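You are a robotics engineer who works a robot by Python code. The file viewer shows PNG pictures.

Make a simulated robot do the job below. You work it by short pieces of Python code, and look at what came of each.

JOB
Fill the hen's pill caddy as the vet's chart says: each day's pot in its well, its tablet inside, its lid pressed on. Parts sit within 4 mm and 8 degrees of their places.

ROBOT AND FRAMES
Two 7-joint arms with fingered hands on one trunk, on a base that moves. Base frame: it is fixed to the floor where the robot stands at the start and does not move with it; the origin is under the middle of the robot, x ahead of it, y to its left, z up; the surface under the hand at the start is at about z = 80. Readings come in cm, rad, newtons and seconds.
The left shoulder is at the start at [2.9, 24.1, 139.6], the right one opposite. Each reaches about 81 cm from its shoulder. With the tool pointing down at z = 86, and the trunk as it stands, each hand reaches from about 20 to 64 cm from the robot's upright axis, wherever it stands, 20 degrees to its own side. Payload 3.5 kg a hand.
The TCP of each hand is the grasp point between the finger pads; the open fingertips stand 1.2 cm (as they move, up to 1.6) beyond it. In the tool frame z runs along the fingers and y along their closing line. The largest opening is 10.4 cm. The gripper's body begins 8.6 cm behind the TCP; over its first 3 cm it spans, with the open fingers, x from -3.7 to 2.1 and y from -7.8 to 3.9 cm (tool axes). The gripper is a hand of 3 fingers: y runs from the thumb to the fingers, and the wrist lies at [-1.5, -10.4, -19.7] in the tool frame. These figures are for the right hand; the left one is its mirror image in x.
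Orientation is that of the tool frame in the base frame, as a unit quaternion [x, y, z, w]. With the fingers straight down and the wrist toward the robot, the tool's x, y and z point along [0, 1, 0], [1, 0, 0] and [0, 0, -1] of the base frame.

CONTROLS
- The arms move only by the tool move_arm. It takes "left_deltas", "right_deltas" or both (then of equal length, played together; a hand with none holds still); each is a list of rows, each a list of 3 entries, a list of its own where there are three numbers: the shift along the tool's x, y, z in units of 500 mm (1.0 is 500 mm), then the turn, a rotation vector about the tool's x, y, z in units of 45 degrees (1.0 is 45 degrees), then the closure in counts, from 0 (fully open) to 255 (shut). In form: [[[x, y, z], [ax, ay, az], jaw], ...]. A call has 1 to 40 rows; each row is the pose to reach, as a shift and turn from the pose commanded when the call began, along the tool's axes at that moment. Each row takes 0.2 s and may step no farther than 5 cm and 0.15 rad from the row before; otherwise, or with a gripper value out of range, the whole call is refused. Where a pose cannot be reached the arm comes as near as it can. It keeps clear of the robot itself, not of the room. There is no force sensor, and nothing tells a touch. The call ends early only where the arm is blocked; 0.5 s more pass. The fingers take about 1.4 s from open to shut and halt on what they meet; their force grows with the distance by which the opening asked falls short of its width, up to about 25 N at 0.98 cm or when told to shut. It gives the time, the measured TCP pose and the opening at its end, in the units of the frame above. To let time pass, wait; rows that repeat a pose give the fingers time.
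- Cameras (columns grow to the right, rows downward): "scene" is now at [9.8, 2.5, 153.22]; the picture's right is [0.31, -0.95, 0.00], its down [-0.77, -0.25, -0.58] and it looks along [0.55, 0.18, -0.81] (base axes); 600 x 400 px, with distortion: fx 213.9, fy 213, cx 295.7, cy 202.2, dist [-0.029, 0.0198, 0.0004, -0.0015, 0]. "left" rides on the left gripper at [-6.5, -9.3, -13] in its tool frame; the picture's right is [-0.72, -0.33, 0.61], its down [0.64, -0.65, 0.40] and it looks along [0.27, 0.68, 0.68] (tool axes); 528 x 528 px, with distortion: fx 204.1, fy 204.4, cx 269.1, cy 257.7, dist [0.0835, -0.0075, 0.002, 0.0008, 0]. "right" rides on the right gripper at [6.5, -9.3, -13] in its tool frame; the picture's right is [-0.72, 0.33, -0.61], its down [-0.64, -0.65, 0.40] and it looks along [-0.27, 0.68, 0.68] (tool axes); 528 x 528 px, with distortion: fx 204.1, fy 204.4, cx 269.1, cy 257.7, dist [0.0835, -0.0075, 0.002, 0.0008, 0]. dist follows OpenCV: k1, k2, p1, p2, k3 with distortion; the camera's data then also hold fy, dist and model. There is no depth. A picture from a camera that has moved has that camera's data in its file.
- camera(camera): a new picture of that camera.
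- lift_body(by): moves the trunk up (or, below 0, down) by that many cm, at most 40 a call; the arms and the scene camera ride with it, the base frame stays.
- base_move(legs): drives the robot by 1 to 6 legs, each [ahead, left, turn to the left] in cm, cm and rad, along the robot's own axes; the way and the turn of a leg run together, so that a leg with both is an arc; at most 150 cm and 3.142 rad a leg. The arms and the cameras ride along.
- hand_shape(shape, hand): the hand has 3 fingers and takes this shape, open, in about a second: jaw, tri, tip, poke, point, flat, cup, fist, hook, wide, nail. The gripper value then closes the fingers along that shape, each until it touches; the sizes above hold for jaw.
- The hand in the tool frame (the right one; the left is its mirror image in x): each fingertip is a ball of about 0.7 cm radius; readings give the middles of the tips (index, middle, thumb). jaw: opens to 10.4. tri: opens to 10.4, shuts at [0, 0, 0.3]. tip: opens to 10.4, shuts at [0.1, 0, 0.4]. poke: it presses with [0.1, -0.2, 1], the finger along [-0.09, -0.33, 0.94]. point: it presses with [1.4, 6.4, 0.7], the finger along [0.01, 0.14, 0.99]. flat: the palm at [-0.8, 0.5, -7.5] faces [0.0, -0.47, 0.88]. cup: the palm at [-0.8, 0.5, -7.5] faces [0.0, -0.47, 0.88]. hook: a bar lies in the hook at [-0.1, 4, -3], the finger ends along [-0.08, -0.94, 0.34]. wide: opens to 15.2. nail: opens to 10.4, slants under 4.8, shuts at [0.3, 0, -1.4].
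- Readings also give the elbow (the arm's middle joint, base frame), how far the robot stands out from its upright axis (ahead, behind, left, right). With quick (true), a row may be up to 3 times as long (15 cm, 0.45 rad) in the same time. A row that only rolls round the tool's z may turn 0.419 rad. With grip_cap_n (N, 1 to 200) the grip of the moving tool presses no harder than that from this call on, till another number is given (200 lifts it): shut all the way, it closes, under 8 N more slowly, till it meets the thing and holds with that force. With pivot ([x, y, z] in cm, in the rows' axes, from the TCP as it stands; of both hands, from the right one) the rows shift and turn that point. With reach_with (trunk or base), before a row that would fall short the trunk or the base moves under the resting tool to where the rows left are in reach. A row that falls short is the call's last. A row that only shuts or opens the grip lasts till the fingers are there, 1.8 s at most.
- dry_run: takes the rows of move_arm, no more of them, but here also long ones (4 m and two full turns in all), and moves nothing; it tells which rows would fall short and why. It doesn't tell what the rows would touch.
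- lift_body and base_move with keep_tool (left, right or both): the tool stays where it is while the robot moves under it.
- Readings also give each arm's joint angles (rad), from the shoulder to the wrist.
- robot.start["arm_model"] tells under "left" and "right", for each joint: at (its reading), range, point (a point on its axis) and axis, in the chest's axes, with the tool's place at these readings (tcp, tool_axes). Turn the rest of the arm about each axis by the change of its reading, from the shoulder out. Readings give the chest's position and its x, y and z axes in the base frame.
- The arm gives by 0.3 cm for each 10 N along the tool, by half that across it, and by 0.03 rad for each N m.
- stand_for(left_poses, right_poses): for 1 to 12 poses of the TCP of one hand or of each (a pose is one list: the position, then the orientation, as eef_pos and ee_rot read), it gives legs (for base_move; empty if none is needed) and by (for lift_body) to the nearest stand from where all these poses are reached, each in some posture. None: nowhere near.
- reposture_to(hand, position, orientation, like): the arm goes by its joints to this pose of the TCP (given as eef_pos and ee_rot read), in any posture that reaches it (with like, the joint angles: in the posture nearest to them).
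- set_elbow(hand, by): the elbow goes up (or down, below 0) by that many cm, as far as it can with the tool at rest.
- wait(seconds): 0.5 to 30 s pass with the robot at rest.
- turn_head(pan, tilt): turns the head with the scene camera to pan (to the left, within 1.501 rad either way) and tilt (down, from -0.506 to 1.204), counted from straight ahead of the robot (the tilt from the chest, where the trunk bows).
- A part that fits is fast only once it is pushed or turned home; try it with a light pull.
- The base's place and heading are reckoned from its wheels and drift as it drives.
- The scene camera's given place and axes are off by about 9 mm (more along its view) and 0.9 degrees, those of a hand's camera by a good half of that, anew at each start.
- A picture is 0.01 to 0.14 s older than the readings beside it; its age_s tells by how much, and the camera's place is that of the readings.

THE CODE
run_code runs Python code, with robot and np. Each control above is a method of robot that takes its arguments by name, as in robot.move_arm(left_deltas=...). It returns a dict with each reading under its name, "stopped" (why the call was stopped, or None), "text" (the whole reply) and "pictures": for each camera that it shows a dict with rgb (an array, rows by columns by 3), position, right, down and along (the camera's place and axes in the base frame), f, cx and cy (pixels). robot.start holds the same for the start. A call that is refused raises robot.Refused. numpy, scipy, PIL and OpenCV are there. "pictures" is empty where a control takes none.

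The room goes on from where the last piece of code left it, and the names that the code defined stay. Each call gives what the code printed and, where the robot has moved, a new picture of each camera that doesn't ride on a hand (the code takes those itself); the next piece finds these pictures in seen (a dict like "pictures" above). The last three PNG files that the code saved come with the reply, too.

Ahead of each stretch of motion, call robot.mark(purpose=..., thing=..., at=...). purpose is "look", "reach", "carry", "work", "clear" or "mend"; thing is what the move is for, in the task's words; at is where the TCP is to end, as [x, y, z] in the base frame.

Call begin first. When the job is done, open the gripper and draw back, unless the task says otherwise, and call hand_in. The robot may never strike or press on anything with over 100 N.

Request:
begin()

```text
The code runs in /workdir/runs/start0.
time_s: 0.0
left_eef_pos: [31.81, 35.71, 108.33]
left_ee_rot: [0.706, 0.708, 0.0, 0.0]
left_gripper_width: 10.34
left_shape: jaw
left_fingertips: [[-0.57, 5.79, 0.4], [1.18, 5.87, 0.42], [0.03, -5.91, 0.19]]
left_joint angles: [-0.482, 0.867, 0.339, 2.438, 0.672, -1.276, 0.48]
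left_elbow: [-3.62, 47.67, 121.79]
right_eef_pos: [46.94, -6.15, 109.83]
right_ee_rot: [0.707, 0.707, 0.0, 0.0]
right_gripper_width: 10.35
right_shape: jaw
right_fingertips: [[0.65, 5.77, 0.27], [-1.15, 5.94, 0.39], [0.0, -5.9, 0.2]]
right_joint angles: [0.604, 0.141, -0.73, 1.888, 0.061, -1.744, 0.747]
right_elbow: [20.77, -26.36, 115.29]
trunk travel left (down, up): [-49.1, 26.4]
robot x, y, heading: [-0.0, -0.0, 0.0]
stands out: [54.5, 24.0, 55.3, 33.0]
chest position: [0.76, 0.05, 139.63]
chest axes: [[0.9997, 0.0, -0.0253], [0.0, 1.0, 0.0], [0.0253, 0.0, 0.9997]]
head pan, tilt: [0.318, 0.948]
at 0 s; pictures: scene
```

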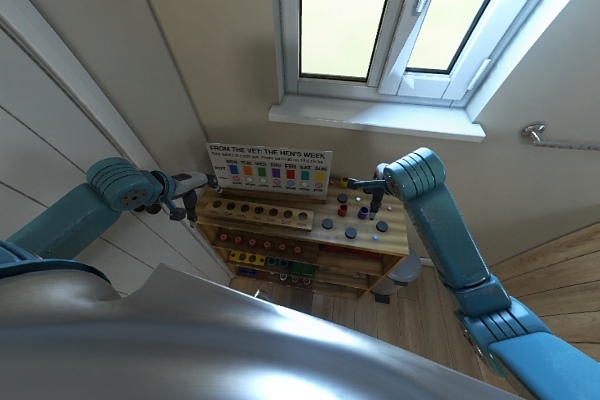

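```python
import os, json
from PIL import Image
print(os.getcwd())
print(robot.start.keys())
for k,v in robot.start.items():
    if k not in ('pictures','text'): print(k, v)
P={}
for c in ['scene','left','right']:
    r=robot.camera(camera=c)
    p=r['pictures'][c]
    P[c]=p
    print({k:v for k,v in p.items() if k!='rgb'})
    im=Image.fromarray(p['rgb'])
    im.save(f'{c}0_raw.png')
im=Image.fromarray(P['scene']['rgb']).crop((180,120,430,320)).resize((1500,1200),Image.LANCZOS); im.save('s.png')
Image.fromarray(P['left']['rgb']).resize((1056,1056),Image.LANCZOS).save('l.png')
Image.fromarray(P['right']['rgb']).resize((1056,1056),Image.LANCZOS).save('r.png')
```

```text
/workdir/runs/start0
dict_keys(['stopped', 'text', 'time_s', 'left_eef_pos', 'left_ee_rot', 'left_gripper_width', 'left_shape', 'left_fingertips', 'left_joint angles', 'left_elbow', 'right_eef_pos', 'right_ee_rot', 'right_gripper_width', 'right_shape', 'right_fingertips', 'right_joint angles', 'right_elbow', 'trunk travel left (down, up)', 'robot x, y, heading', 'stands out', 'chest position', 'chest axes', 'head pan, tilt', 'pictures', 'arm_model'])
stopped None
time_s 0.0
left_eef_pos [31.81, 35.71, 108.33]
left_ee_rot [0.706, 0.708, 0.0, 0.0]
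left_gripper_width 10.34
left_shape jaw
left_fingertips [[-0.57, 5.79, 0.4], [1.18, 5.87, 0.42], [0.03, -5.91, 0.19]]
left_joint angles [-0.482, 0.867, 0.339, 2.438, 0.672, -1.276, 0.48]
left_elbow [-3.62, 47.67, 121.79]
right_eef_pos [46.94, -6.15, 109.83]
right_ee_rot [0.707, 0.707, 0.0, 0.0]
right_gripper_width 10.35
right_shape jaw
right_fingertips [[0.65, 5.77, 0.27], [-1.15, 5.94, 0.39], [0.0, -5.9, 0.2]]
right_joint angles [0.604, 0.141, -0.73, 1.888, 0.061, -1.744, 0.747]
right_elbow [20.77, -26.36, 115.29]
trunk travel left (down, up) [-49.1, 26.4]
robot x, y, heading [-0.0, -0.0, 0.0]
stands out [54.5, 24.0, 55.3, 33.0]
chest position [0.76, 0.05, 139.63]
chest axes [[0.9997, 0.0, -0.0253], [0.0, 1.0, 0.0], [0.0253, 0.0, 0.9997]]
head pan, tilt [0.318, 0.948]
arm_model {'left': {'at': [-0.48189, 0.86673, 0.33842, 2.43822, 0.67143, -1.27549, 0.48066], 'range': [[-1.15192, 2.96706], [-0.40143, 2.56563], [-2.56563, 2.56563], [0.03491, 2.51327], [-2.86234, 2.86234], [-2.00713, 2.00713], [-3.00197, 3.00197]], 'point': [[2.0, 17.35, 0.0], [2.0, 24.05, 0.0], [-0.71, 30.95, -5.19], [-4.31, 47.66, -17.91], [4.75, 45.6, -16.77], [20.75, 37.23, -11.1], [24.17, 37.23, -15.41]], 'axis': [[0.0, -1.0, 0.0], [0.8861, 0.0, -0.4635], [0.3, -0.7622, 0.5736], [-0.039, -0.6106, -0.791], [-0.8453, 0.4423, -0.2997], [-0.362, -0.8867, -0.2874], [-0.6219, 0.0001, 0.7831]], 'slides': [False, False, False, False, False, False, False], 'tcp': [31.7, 35.72, -30.55], 'tool_axes': [[0.0, 1.0, -0.0001], [0.9997, 0.0, 0.0254], [0.0254, -0.0001, -0.9997]]}, 'right': {'at': [0.60353, 0.1412, -0.72885, 1.88862, 0.06091, -1.74393, 0.74787], 'range': [[-1.15192, 2.96706], [-0.40143, 2.56563], [-2.56563, 2.56563], [0.03491, 2.51327], [-2.86234, 2.86234], [-2.00713, 2.00713], [-3.00197, 3.00197]], 'point':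 [[2.0, -17.35, 0.0], [2.0, -24.05, 0.0], [7.08, -25.33, -7.38], [20.86, -26.4, -23.59], [27.08, -20.22, -20.31], [35.76, -7.53, -9.26], [39.17, -7.53, -13.57]], 'axis': [[0.0, -1.0, 0.0], [-0.8234, 0.0, -0.5675], [0.5619, -0.1407, -0.8152], [0.4888, -0.7385, 0.4644], [0.4583, 0.6703, 0.5836], [0.5331, -0.7327, 0.423], [0.6216, 0.0, -0.7833]], 'slides': [False, False, False, False, False, False, False], 'tcp': [46.69, -6.02, -28.71], 'tool_axes': [[-0.0005, 1.0, -0.0004], [0.9997, 0.0005, 0.025], [0.025, -0.0004, -0.9997]]}}
{'position': array([  9.8 ,   2.5 , 153.22]), 'right': array([ 0.3121, -0.9501,  0.    ]), 'down': array([-0.7719, -0.2535, -0.5831]), 'along': array([ 0.5539,  0.182 , -0.8124]), 'f': 213.9, 'cx': 295.7, 'cy': 202.2, 'fy': 213.0, 'dist': array([-0.029 ,  0.0198,  0.0004, -0.0015,  0.    ]), 'model': 'radial', 'age_s': 0.107}
{'position': array([ 22.42,  29.32, 121.11]), 'right': array([-0.3267, -0.7191, -0.6133]), 'down': array([-0.6515,  0.6415, -0.4051]), 'along': array([ 0.6847,  0.2672, -0.6781]), 'f': 204.1, 'cx': 269.1, 'cy': 257.7, 'fy': 204.4, 'dist': array([ 0.0835, -0.0075,  0.002 ,  0.0008,  0.    ]), 'model': 'radial', 'age_s': 0.11}
{'position': array([ 37.51,   0.47, 122.75]), 'right': array([ 0.3273, -0.719 ,  0.6131]), 'down': array([-0.6516, -0.6416, -0.4045]), 'along': array([ 0.6843, -0.2671, -0.6785]), 'f': 204.1, 'cx': 269.1, 'cy': 257.7, 'fy': 204.4, 'dist': array([ 0.0835, -0.0075,  0.002 ,  0.0008,  0.    ]), 'model': 'radial', 'age_s': 0.126}
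at 0 s; pictures: s.png, l.png, r.png
```

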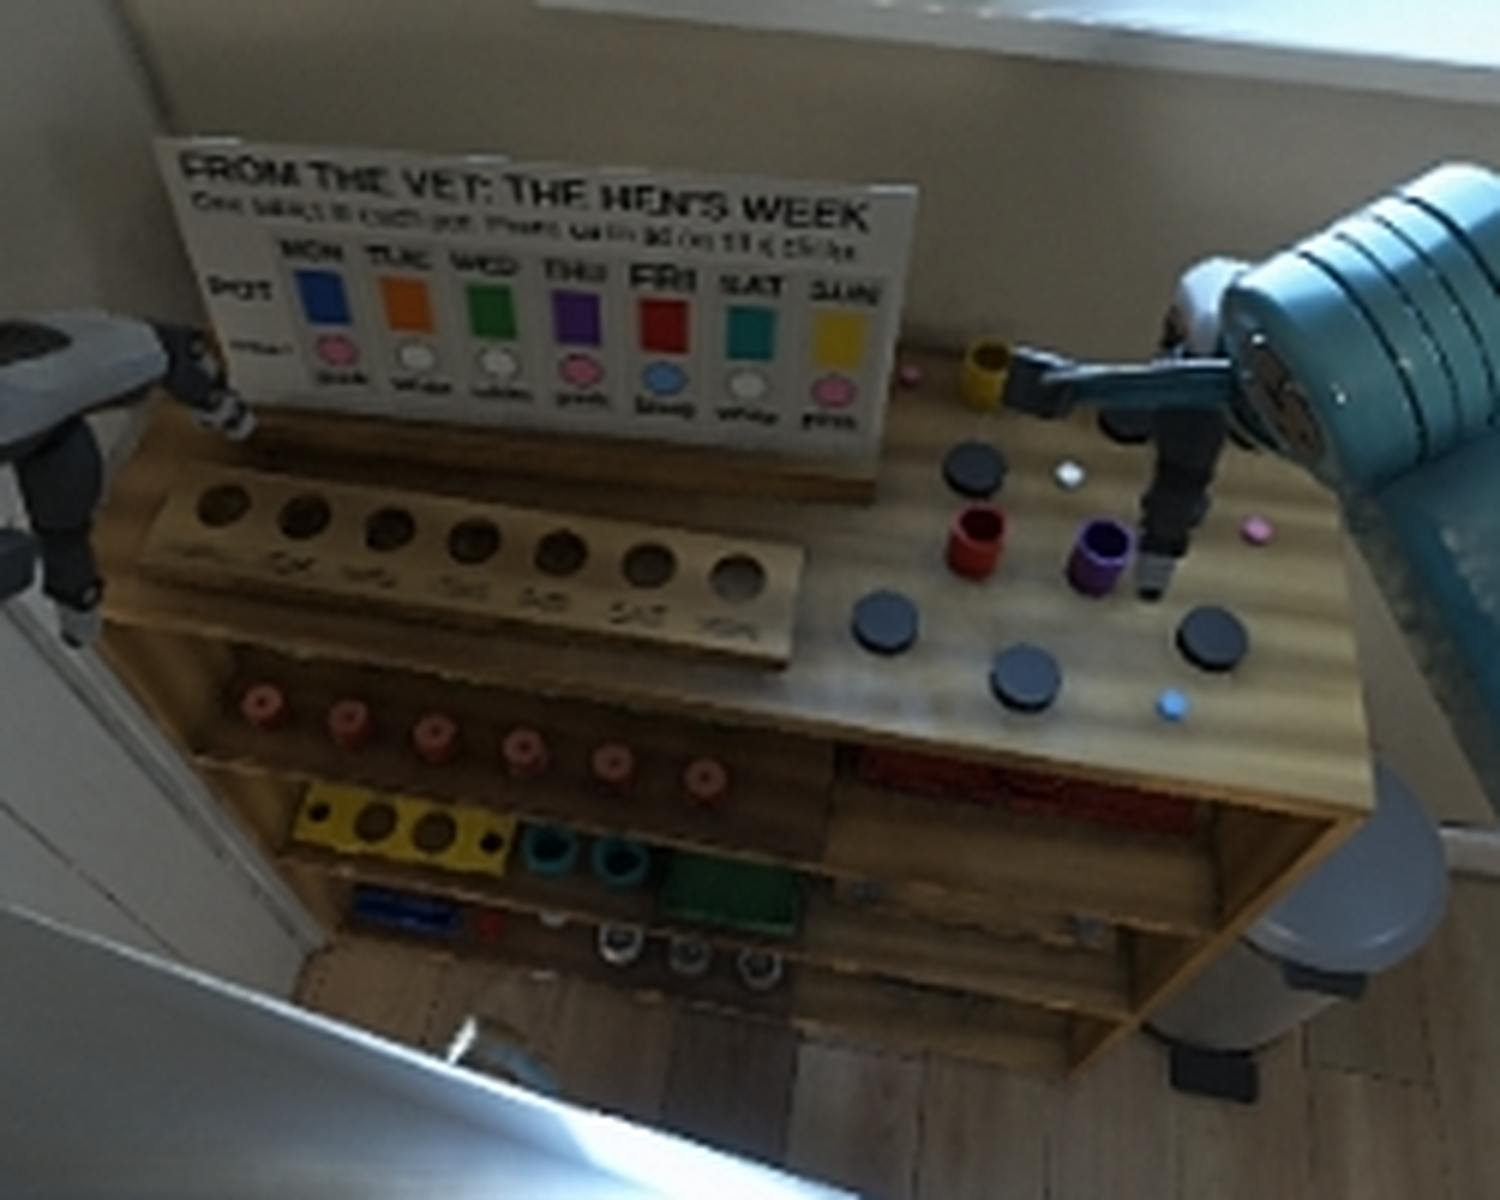

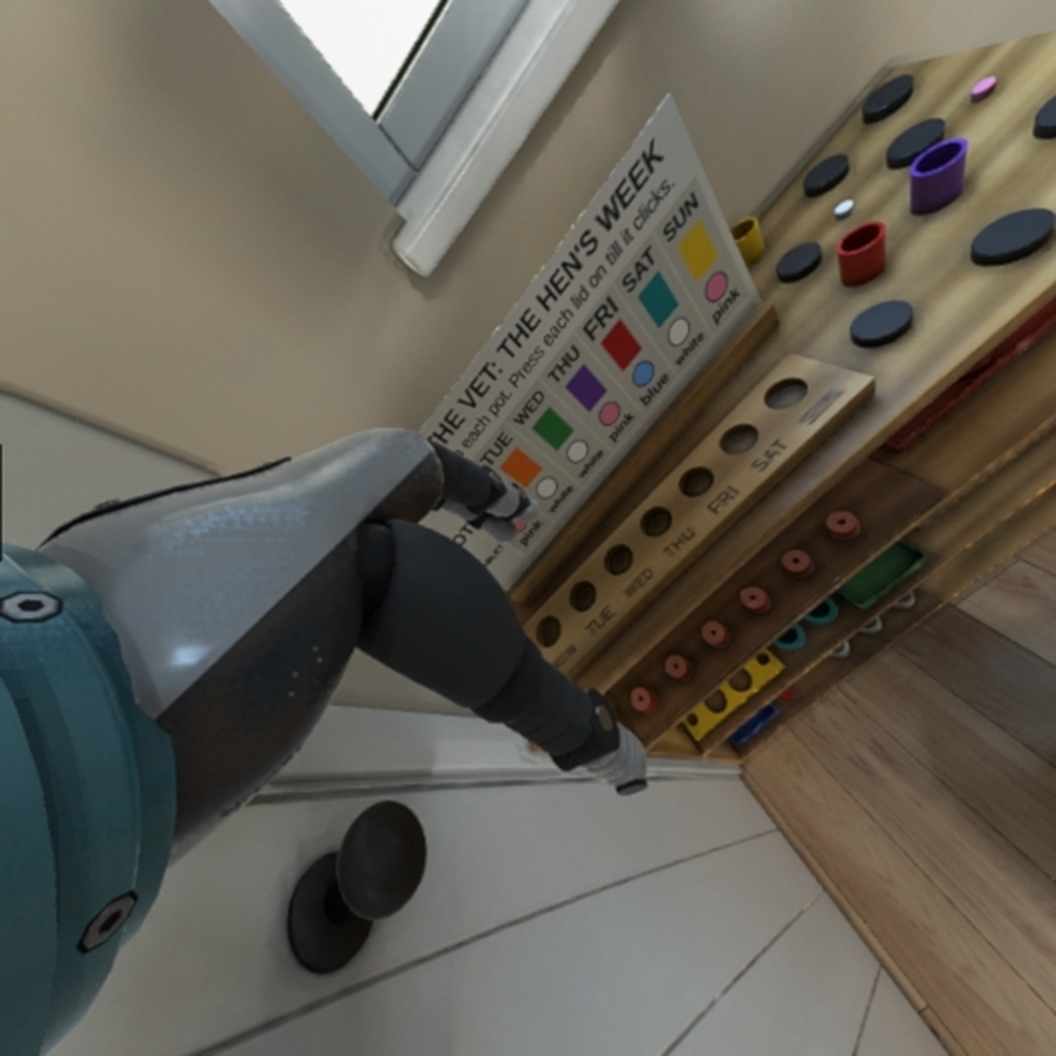

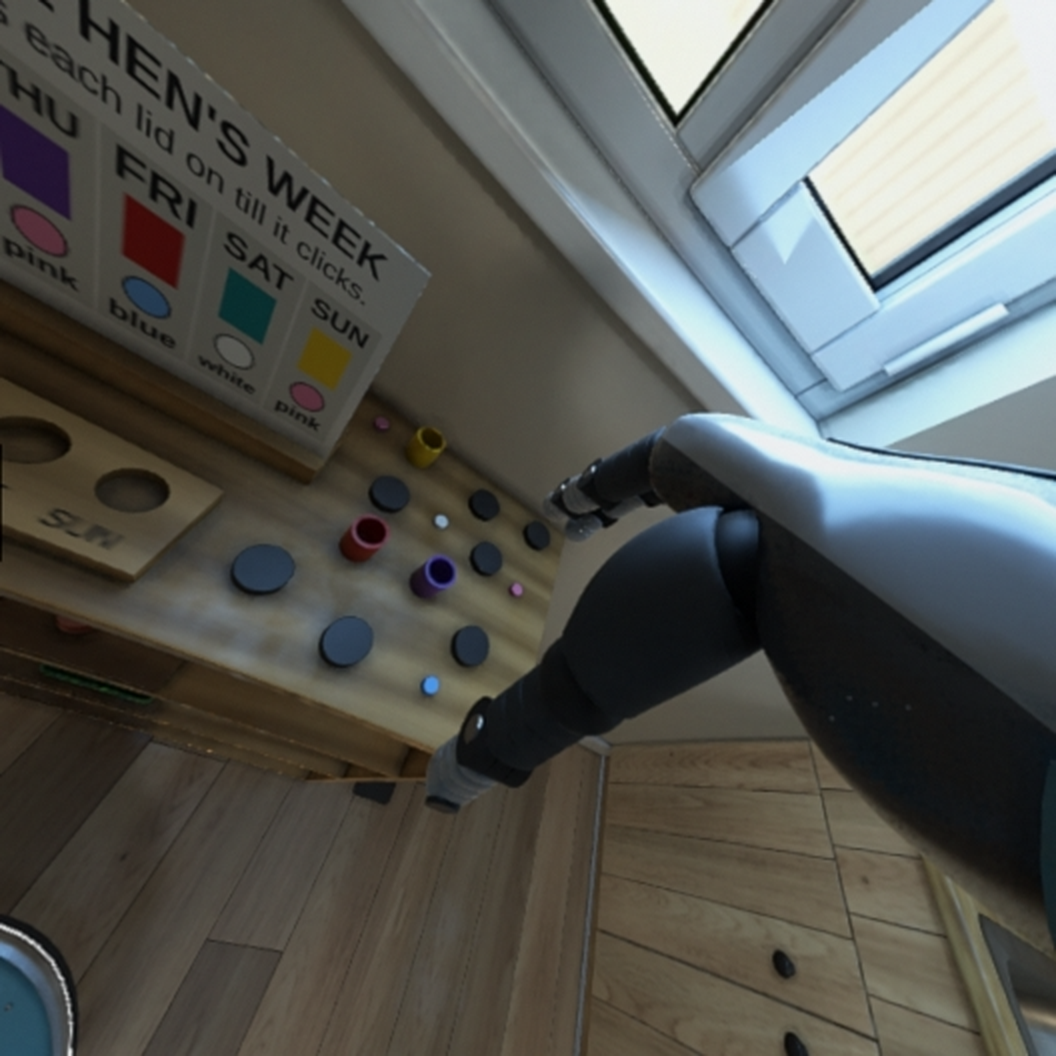

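```python
import cv2
from scipy.spatial.transform import Rotation as R
def K(p): return np.array([[p['f'],0,p['cx']],[0,p['fy'],p['cy']],[0,0,1.]])
def ray(p,u,v):
    x=cv2.undistortPointsIter(np.array([[[u,v]]],float),K(p),np.array(p['dist'],float),None,None,(3,100,1e-9))[0,0]
    d=x[0]*np.array(p['right'])+x[1]*np.array(p['down'])+np.array(p['along'])
    return np.array(p['position'],float),d/np.linalg.norm(d)
def onz(p,u,v,z):
    o,d=ray(p,u,v); return o+d*(z-o[2])/d[2]
def proj(p,X):
    X=np.atleast_2d(np.array(X,float))-np.array(p['position'])
    c=np.stack([X@np.array(p['right']),X@np.array(p['down']),X@np.array(p['along'])],1)
    uv,_=cv2.projectPoints(c.reshape(-1,1,3),np.zeros(3),np.zeros(3),K(p),np.array(p['dist'],float))
    return uv.reshape(-1,2)
def tri(obs):
    A=np.zeros((3,3));b=np.zeros(3);rs=[]
    for p,u,v in obs:
        o,d=ray(p,u,v);M=np.eye(3)-np.outer(d,d);A+=M;b+=M@o;rs.append((o,M))
    X=np.linalg.solve(A,b)
    return X,[round(float(np.linalg.norm(M@(X-o))),2) for o,M in rs]
def ortho(p,z,x0,x1,y0,y1,s=20):
    xs=np.arange(x1,x0,-1/s);ys=np.arange(y1,y0,-1/s)
    XX,YY=np.meshgrid(xs,ys,indexing='ij')
    pts=np.stack([XX.ravel(),YY.ravel(),np.full(XX.size,z)],1)
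    uv=proj(p,pts).astype(np.float32)
    return cv2.remap(p['rgb'],uv[:,0].reshape(XX.shape),uv[:,1].reshape(XX.shape),cv2.INTER_CUBIC)
S=lambda u,v:(P['scene'],180+(u+.5)/6-.5,120+(v+.5)/6-.5)
L=lambda u,v:(P['left'],(u+.5)/2-.5,(v+.5)/2-.5)
Rr=lambda u,v:(P['right'],(u+.5)/2-.5,(v+.5)/2-.5)
np.set_printoptions(precision=2,suppress=True)
print('white',tri([S(1070,473),L(844,207),Rr(441,521)]))
print('pink',tri([S(1256,529),L(984,87),Rr(517,589)]))
print('pink far',tri([S(909,376),Rr(381,423)]))
print('blue',tri([S(1173,704),Rr(430,685)]))
print('lid',tri([S(885,619),L(882,321),Rr(262,567)]))
print('sun',tri([S(738,577),L(786,393),Rr(132,489)]))
print('sat',tri([S(649,565),L(739,438),Rr(28,441)]))
print('mon',tri([S(224,505),L(548,631)]))
print('chart TR',tri([S(917,187),L(669,95),Rr(431,272)]))
print('chart BR',tri([S(878,478),L(762,303),Rr(322,462)]))
print('red top',tri([S(980,523),L(861,236),Rr(370,530)]))
print('yellow top',tri([S(990,355),Rr(429,438)]))
im=Image.fromarray(P['scene']['rgb']).crop((150,150,270,260)).resize((1200,1100),Image.LANCZOS); im=np.clip((np.array(im)/255.)**0.6*255,0,255).astype(np.uint8); Image.fromarray(im).save('s.png')
im=Image.fromarray(P['left']['rgb']).crop((200,260,360,420)).resize((1120,1120),Image.LANCZOS); im=np.clip((np.array(im)/255.)**0.6*255,0,255).astype(np.uint8); Image.fromarray(im).save('l.png')
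Image.fromarray(ortho(P['scene'],80,20,100,-40,70,12)).save('o.png')
```

```text
white (array([69.04, -5.36, 79.87]), [0.88, 0.3, 0.66])
pink (array([ 68.43, -18.75,  79.58]), [0.81, 0.37, 0.48])
pink far (array([65.23,  6.41, 90.89]), [0.26, 0.26])
blue (array([ 50.56, -13.08,  84.57]), [0.65, 0.65])
lid (array([52.54,  4.69, 80.83]), [1.13, 0.5, 0.69])
sun (array([51.67, 14.56, 82.56]), [1.18, 0.59, 0.68])
sat (array([50.81, 20.33, 82.61]), [1.14, 0.59, 0.62])
mon (array([54.2 , 56.91, 69.49]), [0.01, 0.01])
chart TR (array([ 67.26,   8.73, 104.27]), [0.56, 0.51, 0.58])
chart BR (array([63.44,  7.94, 82.14]), [0.93, 0.25, 0.71])
red top (array([59.88,  0.19, 83.79]), [0.93, 0.35, 0.64])
yellow top (array([ 59.48,   1.9 , 100.17]), [0.53, 0.53])
at 0 s; pictures: s.png, l.png, o.png
```

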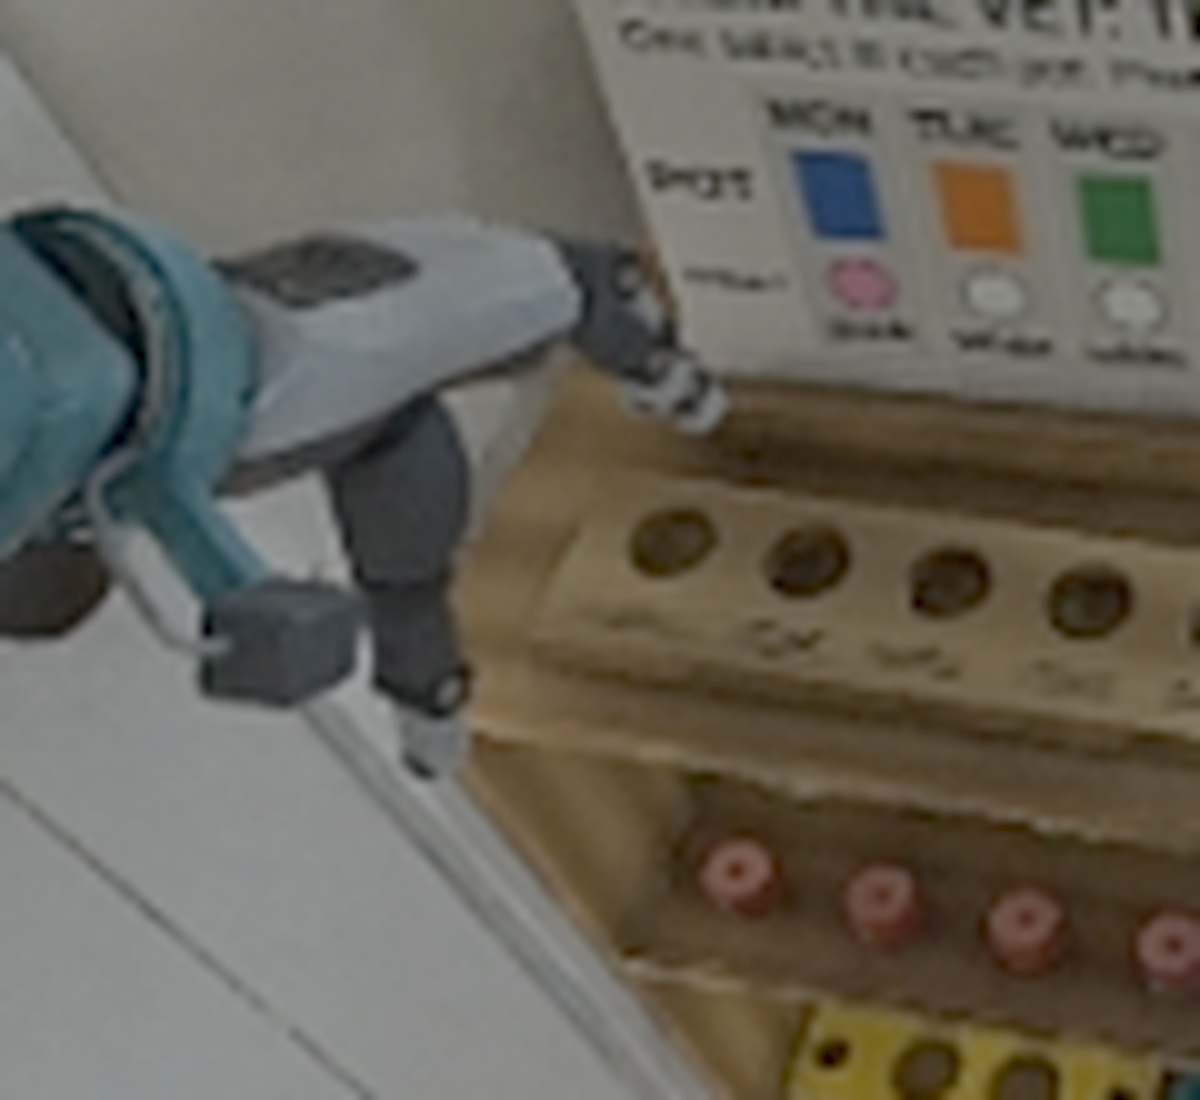

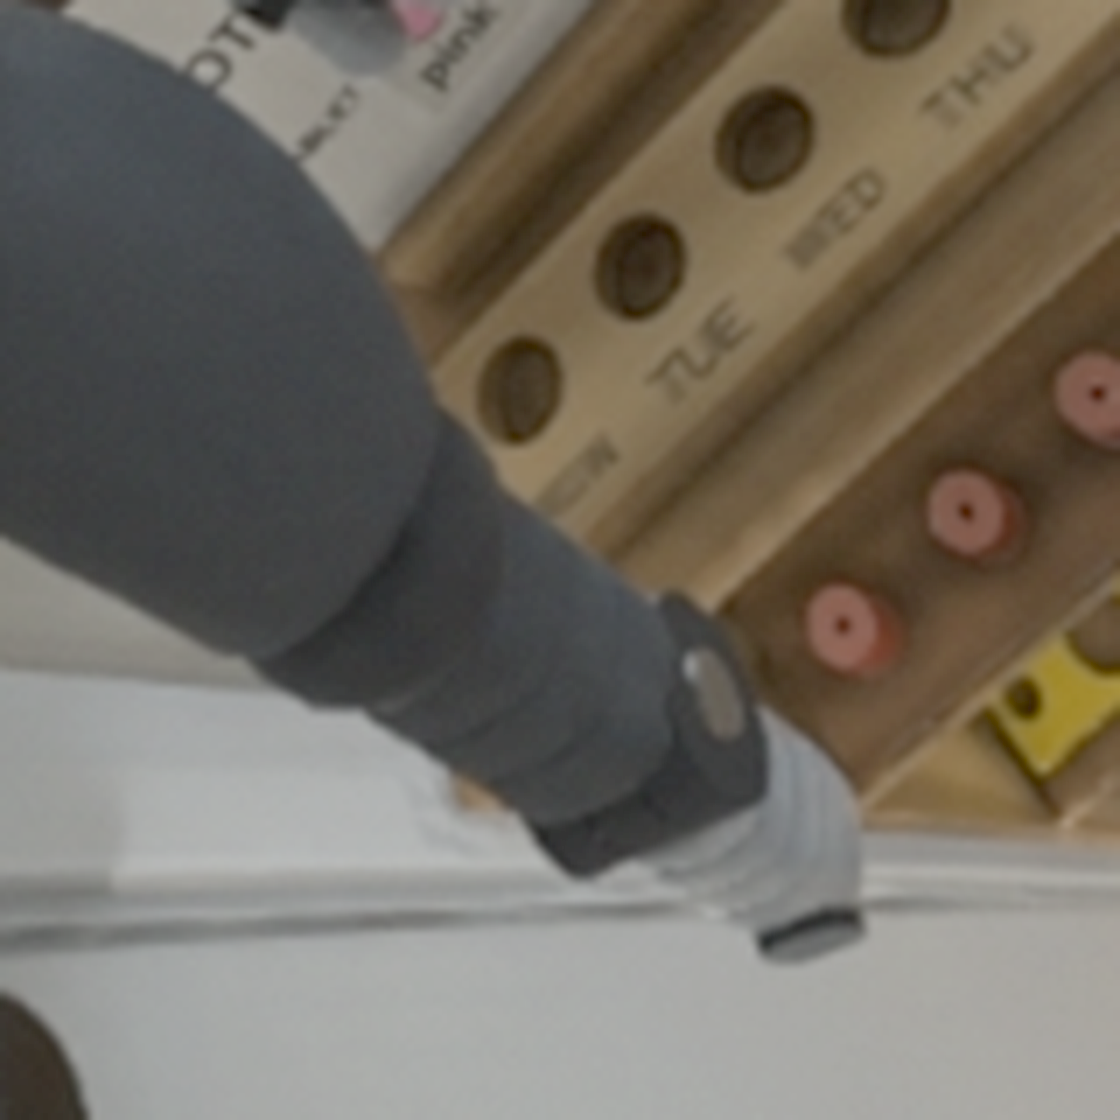

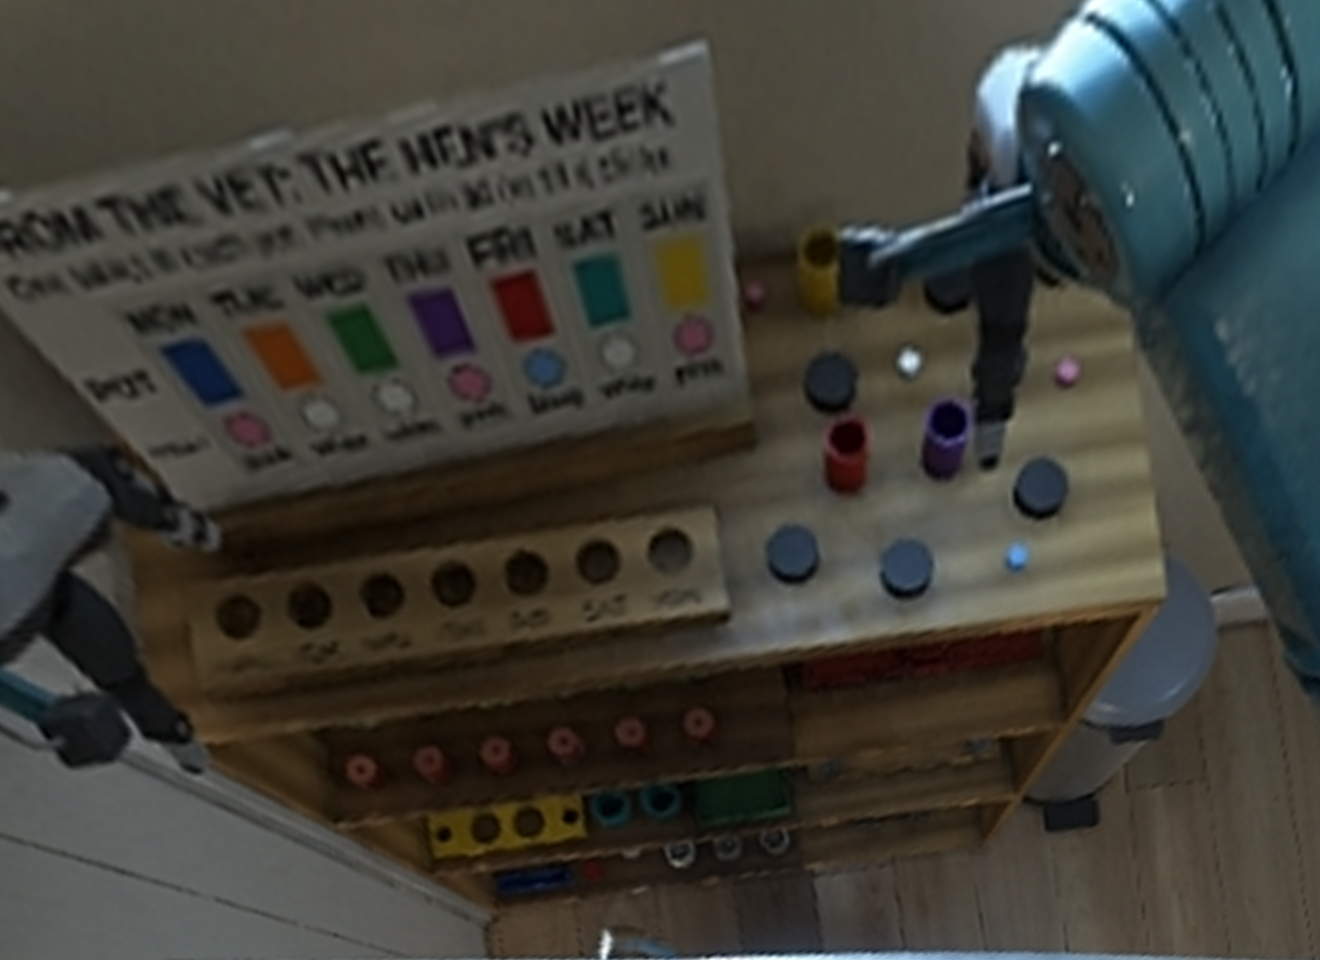

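```python
def crop(p,box,s,name,g=0.7,grid=10,marks=None):
    from PIL import ImageDraw
    im=Image.fromarray(p['rgb']).crop(box).resize(((box[2]-box[0])*s,(box[3]-box[1])*s),Image.BICUBIC)
    im=Image.fromarray(np.clip((np.array(im)/255.)**g*255,0,255).astype(np.uint8))
    d=ImageDraw.Draw(im)
    if grid:
        for u in range((box[0]//grid+1)*grid,box[2],grid):
            x=(u-box[0]+.5)*s; d.line([(x,0),(x,8)],fill=(255,255,0)); d.text((x+2,8),str(u),fill=(255,255,0))
        for v in range((box[1]//grid+1)*grid,box[3],grid):
            y=(v-box[1]+.5)*s; d.line([(0,y),(8,y)],fill=(255,255,0)); d.text((10,y-5),str(v),fill=(255,255,0))
    if marks is not None:
        for u,v in marks:
            x=(u-box[0]+.5)*s;y=(v-box[1]+.5)*s
            d.ellipse([x-1.5,y-1.5,x+1.5,y+1.5],fill=(0,255,0))
    im.save(name)
crop(P['right'],(90,170,310,400),5,'r.png')
crop(P['left'],(340,10,528,240),5,'l.png')
crop(P['scene'],(0,0,600,400),2,'s.png',grid=50)
```

```text
at 0 s; pictures: r.png, l.png, s.png
```

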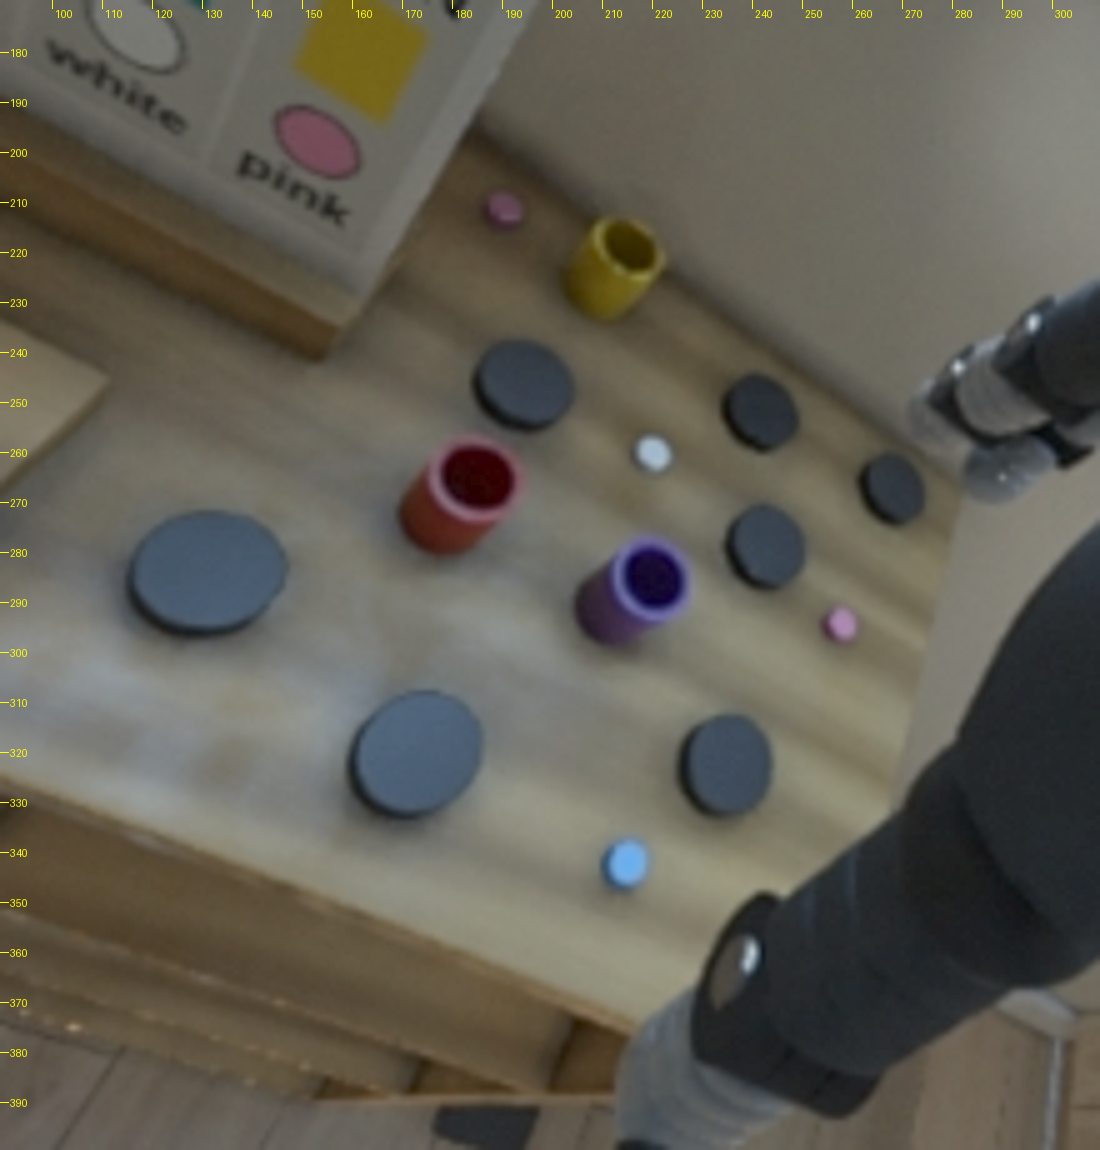

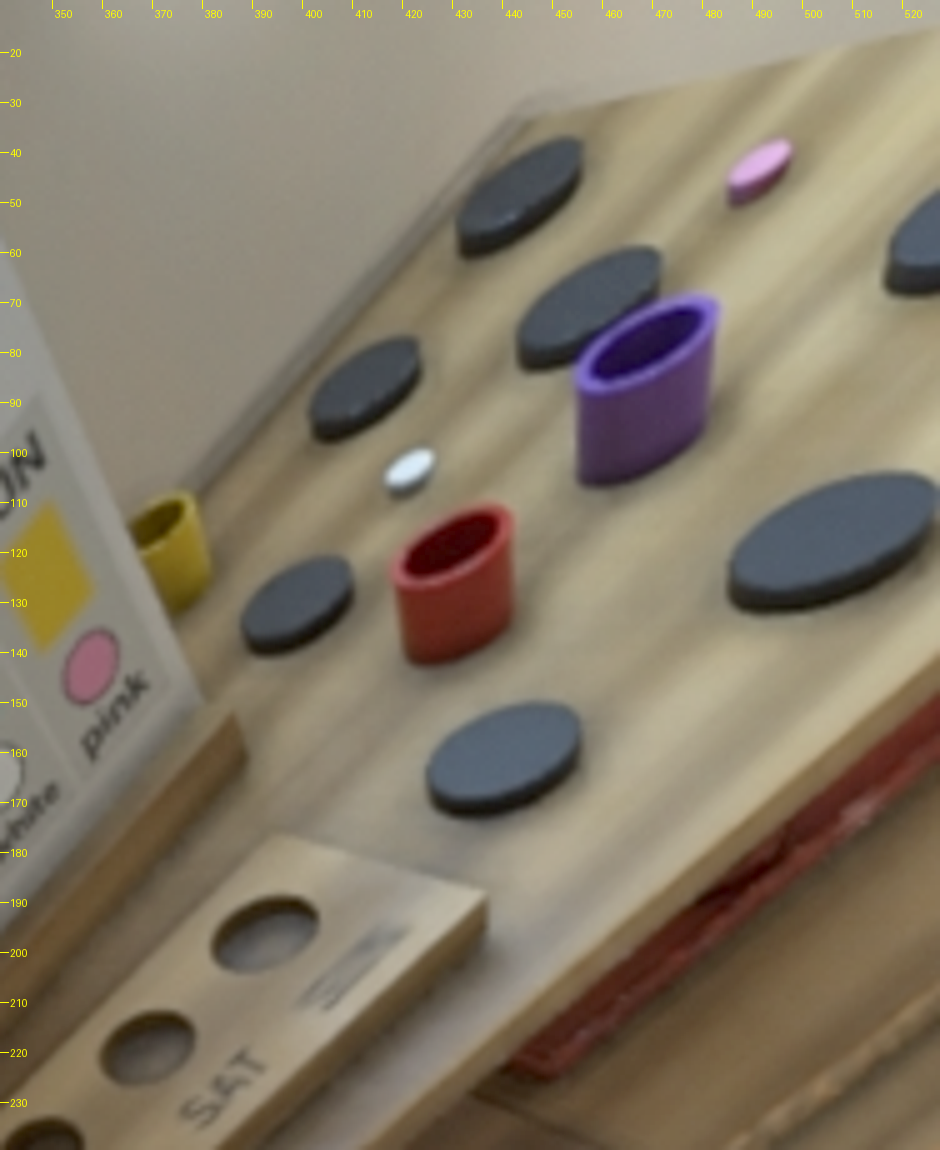

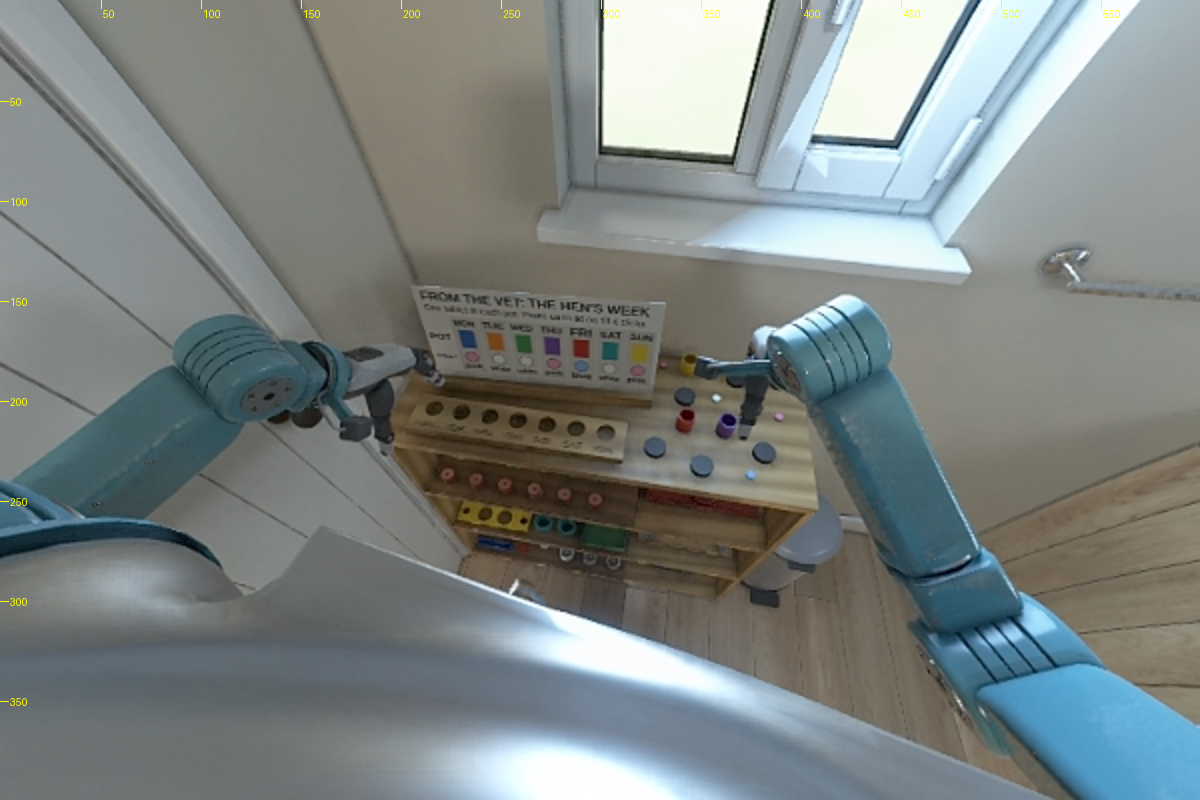

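```python
from scipy.optimize import least_squares
import copy
Rc=lambda u,v:('right',90+(u+.5)/5-.5,170+(v+.5)/5-.5)
Lc=lambda u,v:('left',340+(u+.5)/5-.5,10+(v+.5)/5-.5)
S6=lambda u,v:('scene',180+(u+.5)/6-.5,120+(v+.5)/6-.5)
S2=lambda u,v:('scene',(u+.5)/2-.5,(v+.5)/2-.5)
L2=lambda u,v:('left',(u+.5)/2-.5,(v+.5)/2-.5)
R2=lambda u,v:('right',(u+.5)/2-.5,(v+.5)/2-.5)
obs0={
'white':[S6(1070,471),Lc(410,468),Rc(654,453)],
'pinkR':[S6(1257,527),Lc(759,167),Rc(842,623)],
'pinkF':[S6(910,374),Rc(506,208)],
'blue':[S6(1174,703),Rc(628,862)],
'lidA':[S6(886,618),Lc(504,752),Rc(211,568)],
'lidB':[S6(1027,674),Lc(834,533),Rc(420,751)],
'lidC':[S6(1213,634),Rc(730,763)],
'lidD':[S6(976,465),Lc(297,599),Rc(526,381)],
'lidE':[Lc(589,300),Rc(769,544)],
'lidF':[Lc(365,382),Rc(762,409)],
'lidG':[Lc(519,190),Rc(895,486)],
'red':[S6(980,523),Lc(453,546),Rc(476,478)],
'purple':[S6(1105,540),Lc(647,344),Rc(652,577)],
'yellow':[S6(990,355),Lc(160,522),Rc(629,247)],
'sun':[S6(738,577),Lc(265,934),R2(132,489)],
'sat':[S6(649,565),Lc(147,1047),R2(26,441)],
'fri':[S6(561,553),L2(696,481)],
'thu':[S6(475,541),L2(656,521)],
'wed':[S6(390,529),L2(618,559)],
'tue':[S6(305,517),L2(582,596)],
'mon':[S6(224,505),L2(548,631)],
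'chartTR':[S6(917,187),L2(669,95),R2(431,272)],
'cadBR':[S6(805,547),Lc(283,836),Rc(108,378)],
'cadFR':[S6(790,655),Lc(487,895),R2(133,577)],
'cSun':[S6(832,391),L2(716,287),R2(307,397)],
'cSat':[S6(747,384),L2(679,331),R2(233,351)],
'cFri':[S6(664,378),L2(644,373),R2(146,297)],
'cThu':[S6(581,371),L2(609,413),R2(40,231)],
'cWed':[S6(498,364),L2(577,451)],
'cTue':[S6(417,357),L2(547,487)],
'footR':[S6(873,482),Lc(236,708),Rc(339,325)],
'tabBR':[Lc(527,120),Rc(965,482)],
'glassBL':[S2(601,147),L2(374,120)],
'glassBR':[S2(735,158),R2(679,121)],
'sillL':[S2(538,228),L2(414,268)],
}
def pert(p,d):
    q=dict(p);Q=R.from_rotvec(d[3:]).as_matrix()
    q['position']=np.array(p['position'])+d[:3]
    for k in('right','down','along'):q[k]=Q@np.array(p[k])
    return q
names=list(obs0);cams=['scene','left','right']
flat={'white':80.7,'pinkR':80.7,'pinkF':80.7,'blue':80.7}
X0=np.array([tri([(P[c],u,v) for c,u,v in obs0[n]])[0] for n in names])
grp=[['white','pinkR','pinkF','blue'],['lid'+c for c in 'ABCDEFG'],['red','purple','yellow'],['sun','sat','fri','thu','wed','tue','mon','cadBR','cadFR']]
def res(x):
    C={c:pert(P[c],x[6*i:6*i+6]) for i,c in enumerate(cams)};X=x[18:].reshape(-1,3);r=[]
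    for n,Xi in zip(names,X):
        for c,u,v in obs0[n]: r+=list((proj(C[c],Xi)[0]-[u,v])/(0.4 if n not in('glassBL','glassBR','sillL','tabBR','footR') else 2))
    for i,c in enumerate(cams):
        s=1 if c=='scene' else .55
        r+=list(x[6*i:6*i+3]/(.55*s))+list(x[6*i+3:6*i+6]/(.009*s))
    for g in grp:
        z=np.array([X[names.index(n),2] for n in g]);r+=list((z-z.mean())/.05)
    return np.array(r)
s=least_squares(res,np.r_[np.zeros(18),X0.ravel()],loss='soft_l1')
print(s.cost,s.x[:18].reshape(3,6)*[1,1,1,57.3,57.3,57.3])
W0=dict(zip(names,s.x[18:].reshape(-1,3)))
for n in names: print(n,W0[n])
C0={c:pert(P[c],s.x[6*i:6*i+6]) for i,c in enumerate(cams)}
for n,a,z in [('tab FR',S6(1374,806),80),('tab FL',S6(95,620),80),('chartTL',S6(157,140),W0['chartTR'][2]),('floor corner',S2(470,552),0),('door floor',S2(458,572),0),('tab back',Rc(480,140),80),('sillR',S2(970,268),W0['sillL'][2])]:
    print(n,onz(C0[a[0]],a[1],a[2],z))
print('knob',tri([(C0['scene'],153,208),(C0['left'],191,430)]))
```

```text
19.889239400648584 [[-0.74  0.18  0.2   0.77  0.59 -0.13]
 [ 0.07 -0.19  0.35 -0.09  0.34  0.06]
 [ 0.07  0.12 -0.87 -0.08 -0.14 -0.02]]
white [67.34 -4.6  80.99]
pinkR [ 66.5  -17.38  80.99]
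pinkF [72.97  7.98 80.99]
blue [ 51.43 -13.4   80.99]
lidA [51.83  4.97 81.27]
lidB [50.53 -4.34 81.27]
lidC [ 56.92 -15.23  81.27]
lidD [65.73  1.88 81.27]
lidE [ 67.2  -11.84  81.28]
lidF [73.71 -7.77 81.28]
lidG [ 75.94 -16.64  81.28]
red [58.7   0.68 84.35]
purple [59.89 -7.18 84.36]
yellow [73.19  2.54 84.37]
sun [51.12 14.81 82.5 ]
sat [50.31 20.56 82.47]
fri [49.5  26.42 82.48]
thu [48.66 32.26 82.48]
wed [47.84 38.13 82.48]
tue [46.96 44.04 82.48]
mon [46.14 49.83 82.48]
chartTR [ 66.08   8.98 104.39]
cadBR [54.67 11.31 82.47]
cadFR [46.51 10.12 82.46]
cSun [62.84 11.94 88.98]
cSat [61.6  17.39 89.16]
cFri [60.56 22.79 89.14]
cThu [59.65 28.33 89.02]
cWed [58.48 33.8  89.14]
cTue [57.3  39.14 89.23]
footR [60.95  8.1  83.34]
tabBR [ 80.93 -21.22  80.27]
glassBL [ 88.81  27.25 117.39]
glassBR [ 91.47   3.79 117.54]
sillL [ 71.49  33.56 110.34]
tab FR [ 48.64 -25.81  80.  ]
tab FL [36.6  54.93 80.  ]
chartTL [ 57.04  52.82 104.39]
floor corner [37.53 60.15  0.  ]
door floor [30.03 60.93  0.  ]
tab back [76.17 11.29 80.  ]
sillR [ 81.46 -36.37 110.34]
knob (array([ 28.83,  53.42, 102.99]), [0.28, 0.28])
at 0 s; pictures: none, as the robot has not moved
```

```python
TH=np.radians(8.1)
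def ab(X): X=np.array(X,float); return np.array([X[0]*np.cos(TH)+X[1]*np.sin(TH),-X[0]*np.sin(TH)+X[1]*np.cos(TH),X[2]])
def xy(A): A=np.array(A,float); return np.array([A[0]*np.cos(TH)-A[1]*np.sin(TH),A[0]*np.sin(TH)+A[1]*np.cos(TH),A[2]])
for n in names: print(n,ab(W0[n]))
print('base bit',tri([(C0['scene'],260,291),(C0['right'],15,468)]))
for z in (10,20,30,40): print(z,onz(C0['scene'],259,290,z),onz(C0['right'],20,470,z),onz(C0['right'],36,500,z))
R0=np.array([[0,1,0],[1,0,0],[0,0,-1.]]).T
def Rdown(yaw,pitch=0,roll=0):
    # yaw about base z (deg); pitch about tool x, roll about tool y
    return R.from_euler('z',yaw,degrees=True).as_matrix()@R0@R.from_euler('XY',[pitch,roll],degrees=True).as_matrix()
def pose(p,M): return [float(v) for v in p]+[float(v) for v in R.from_matrix(M).as_quat()]
for ps in ([pose(W0['yellow']-[0,0,1.5],Rdown(60))],[pose(W0['yellow']-[0,0,1.5],Rdown(98))],[pose(W0['lidG'],Rdown(8))],[pose(W0['sun']+[0,0,2],Rdown(8))],[pose(W0['mon']+[0,0,2],Rdown(30))],[pose(W0['thu']+[0,0,2],Rdown(30))]):
    r=robot.stand_for(right_poses=ps); print(np.array(ps[0]),r['text'])
crop(P['scene'],(220,260,320,330),10,'s.png')
crop(P['right'],(0,400,528,528),2,'r.png',grid=50)
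```

```text
white [ 66.02 -14.04  80.99]
pinkR [ 63.39 -26.58  80.99]
pinkF [73.37 -2.38 80.99]
blue [ 49.03 -20.51  80.99]
lidA [52.01 -2.38 81.27]
lidB [ 49.41 -11.42  81.27]
lidC [ 54.2  -23.1   81.27]
lidD [65.34 -7.4  81.27]
lidE [ 64.86 -21.19  81.28]
lidF [ 71.88 -18.08  81.28]
lidG [ 72.84 -27.18  81.28]
red [58.21 -7.59 84.35]
purple [ 58.28 -15.55  84.36]
yellow [72.82 -7.8  84.37]
sun [52.7   7.46 82.5 ]
sat [52.7  13.27 82.47]
fri [52.73 19.18 82.48]
thu [52.72 25.08 82.48]
wed [52.73 31.01 82.48]
tue [52.7  36.98 82.48]
mon [52.7  42.83 82.48]
chartTR [ 66.68  -0.42 104.39]
cadBR [55.71  3.49 82.47]
cadFR [47.47  3.47 82.46]
cSun [63.89  2.96 88.98]
cSat [63.44  8.53 89.16]
cFri [63.17 14.03 89.14]
cThu [63.05 19.65 89.02]
cWed [62.66 25.23 89.14]
cTue [62.25 30.68 89.23]
footR [61.48 -0.57 83.34]
tabBR [ 77.13 -32.41  80.27]
glassBL [ 91.76  14.46 117.39]
glassBR [ 91.09  -9.14 117.54]
sillL [ 75.51  23.15 110.34]
base bit (array([25.86,  8.05, 93.89]), [11.29, 11.29])
10 [32.31 37.35 10.  ] [20.81 -4.71 10.  ] [ 17.15 -13.35  10.  ]
20 [30.69 34.93 20.  ] [22.31 -4.23 20.  ] [ 18.98 -12.11  20.  ]
30 [29.07 32.51 30.  ] [23.81 -3.76 30.  ] [ 20.8  -10.86  30.  ]
40 [27.45 30.1  40.  ] [25.31 -3.29 40.  ] [22.63 -9.61 40.  ]
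[73.19  2.54 82.87  0.26  0.97  0.    0.  ] legs: [[15.0, 7.5, 0.0]]
by: -30.0
[73.19  2.54 82.87 -0.07  1.    0.    0.  ] legs: [[15.0, 7.5, 0.0], [0.0, 0.0, 0.262]]
by: -30.0
[ 75.94 -16.64  81.28   0.66   0.75   0.     0.  ] legs: [[7.5, 0.0, 0.0]]
by: -40.0
[51.12 14.81 84.5   0.66  0.75  0.    0.  ] legs: []
by: -40.0
[46.14 49.83 84.48  0.5   0.87  0.    0.  ] legs: [[7.5, 30.0, 0.0]]
by: -20.0
[48.66 32.26 84.48  0.5   0.87  0.    0.  ] legs: [[7.5, 15.0, 0.0]]
by: -20.0
at 0 s; pictures: scene, s.png, r.png
```

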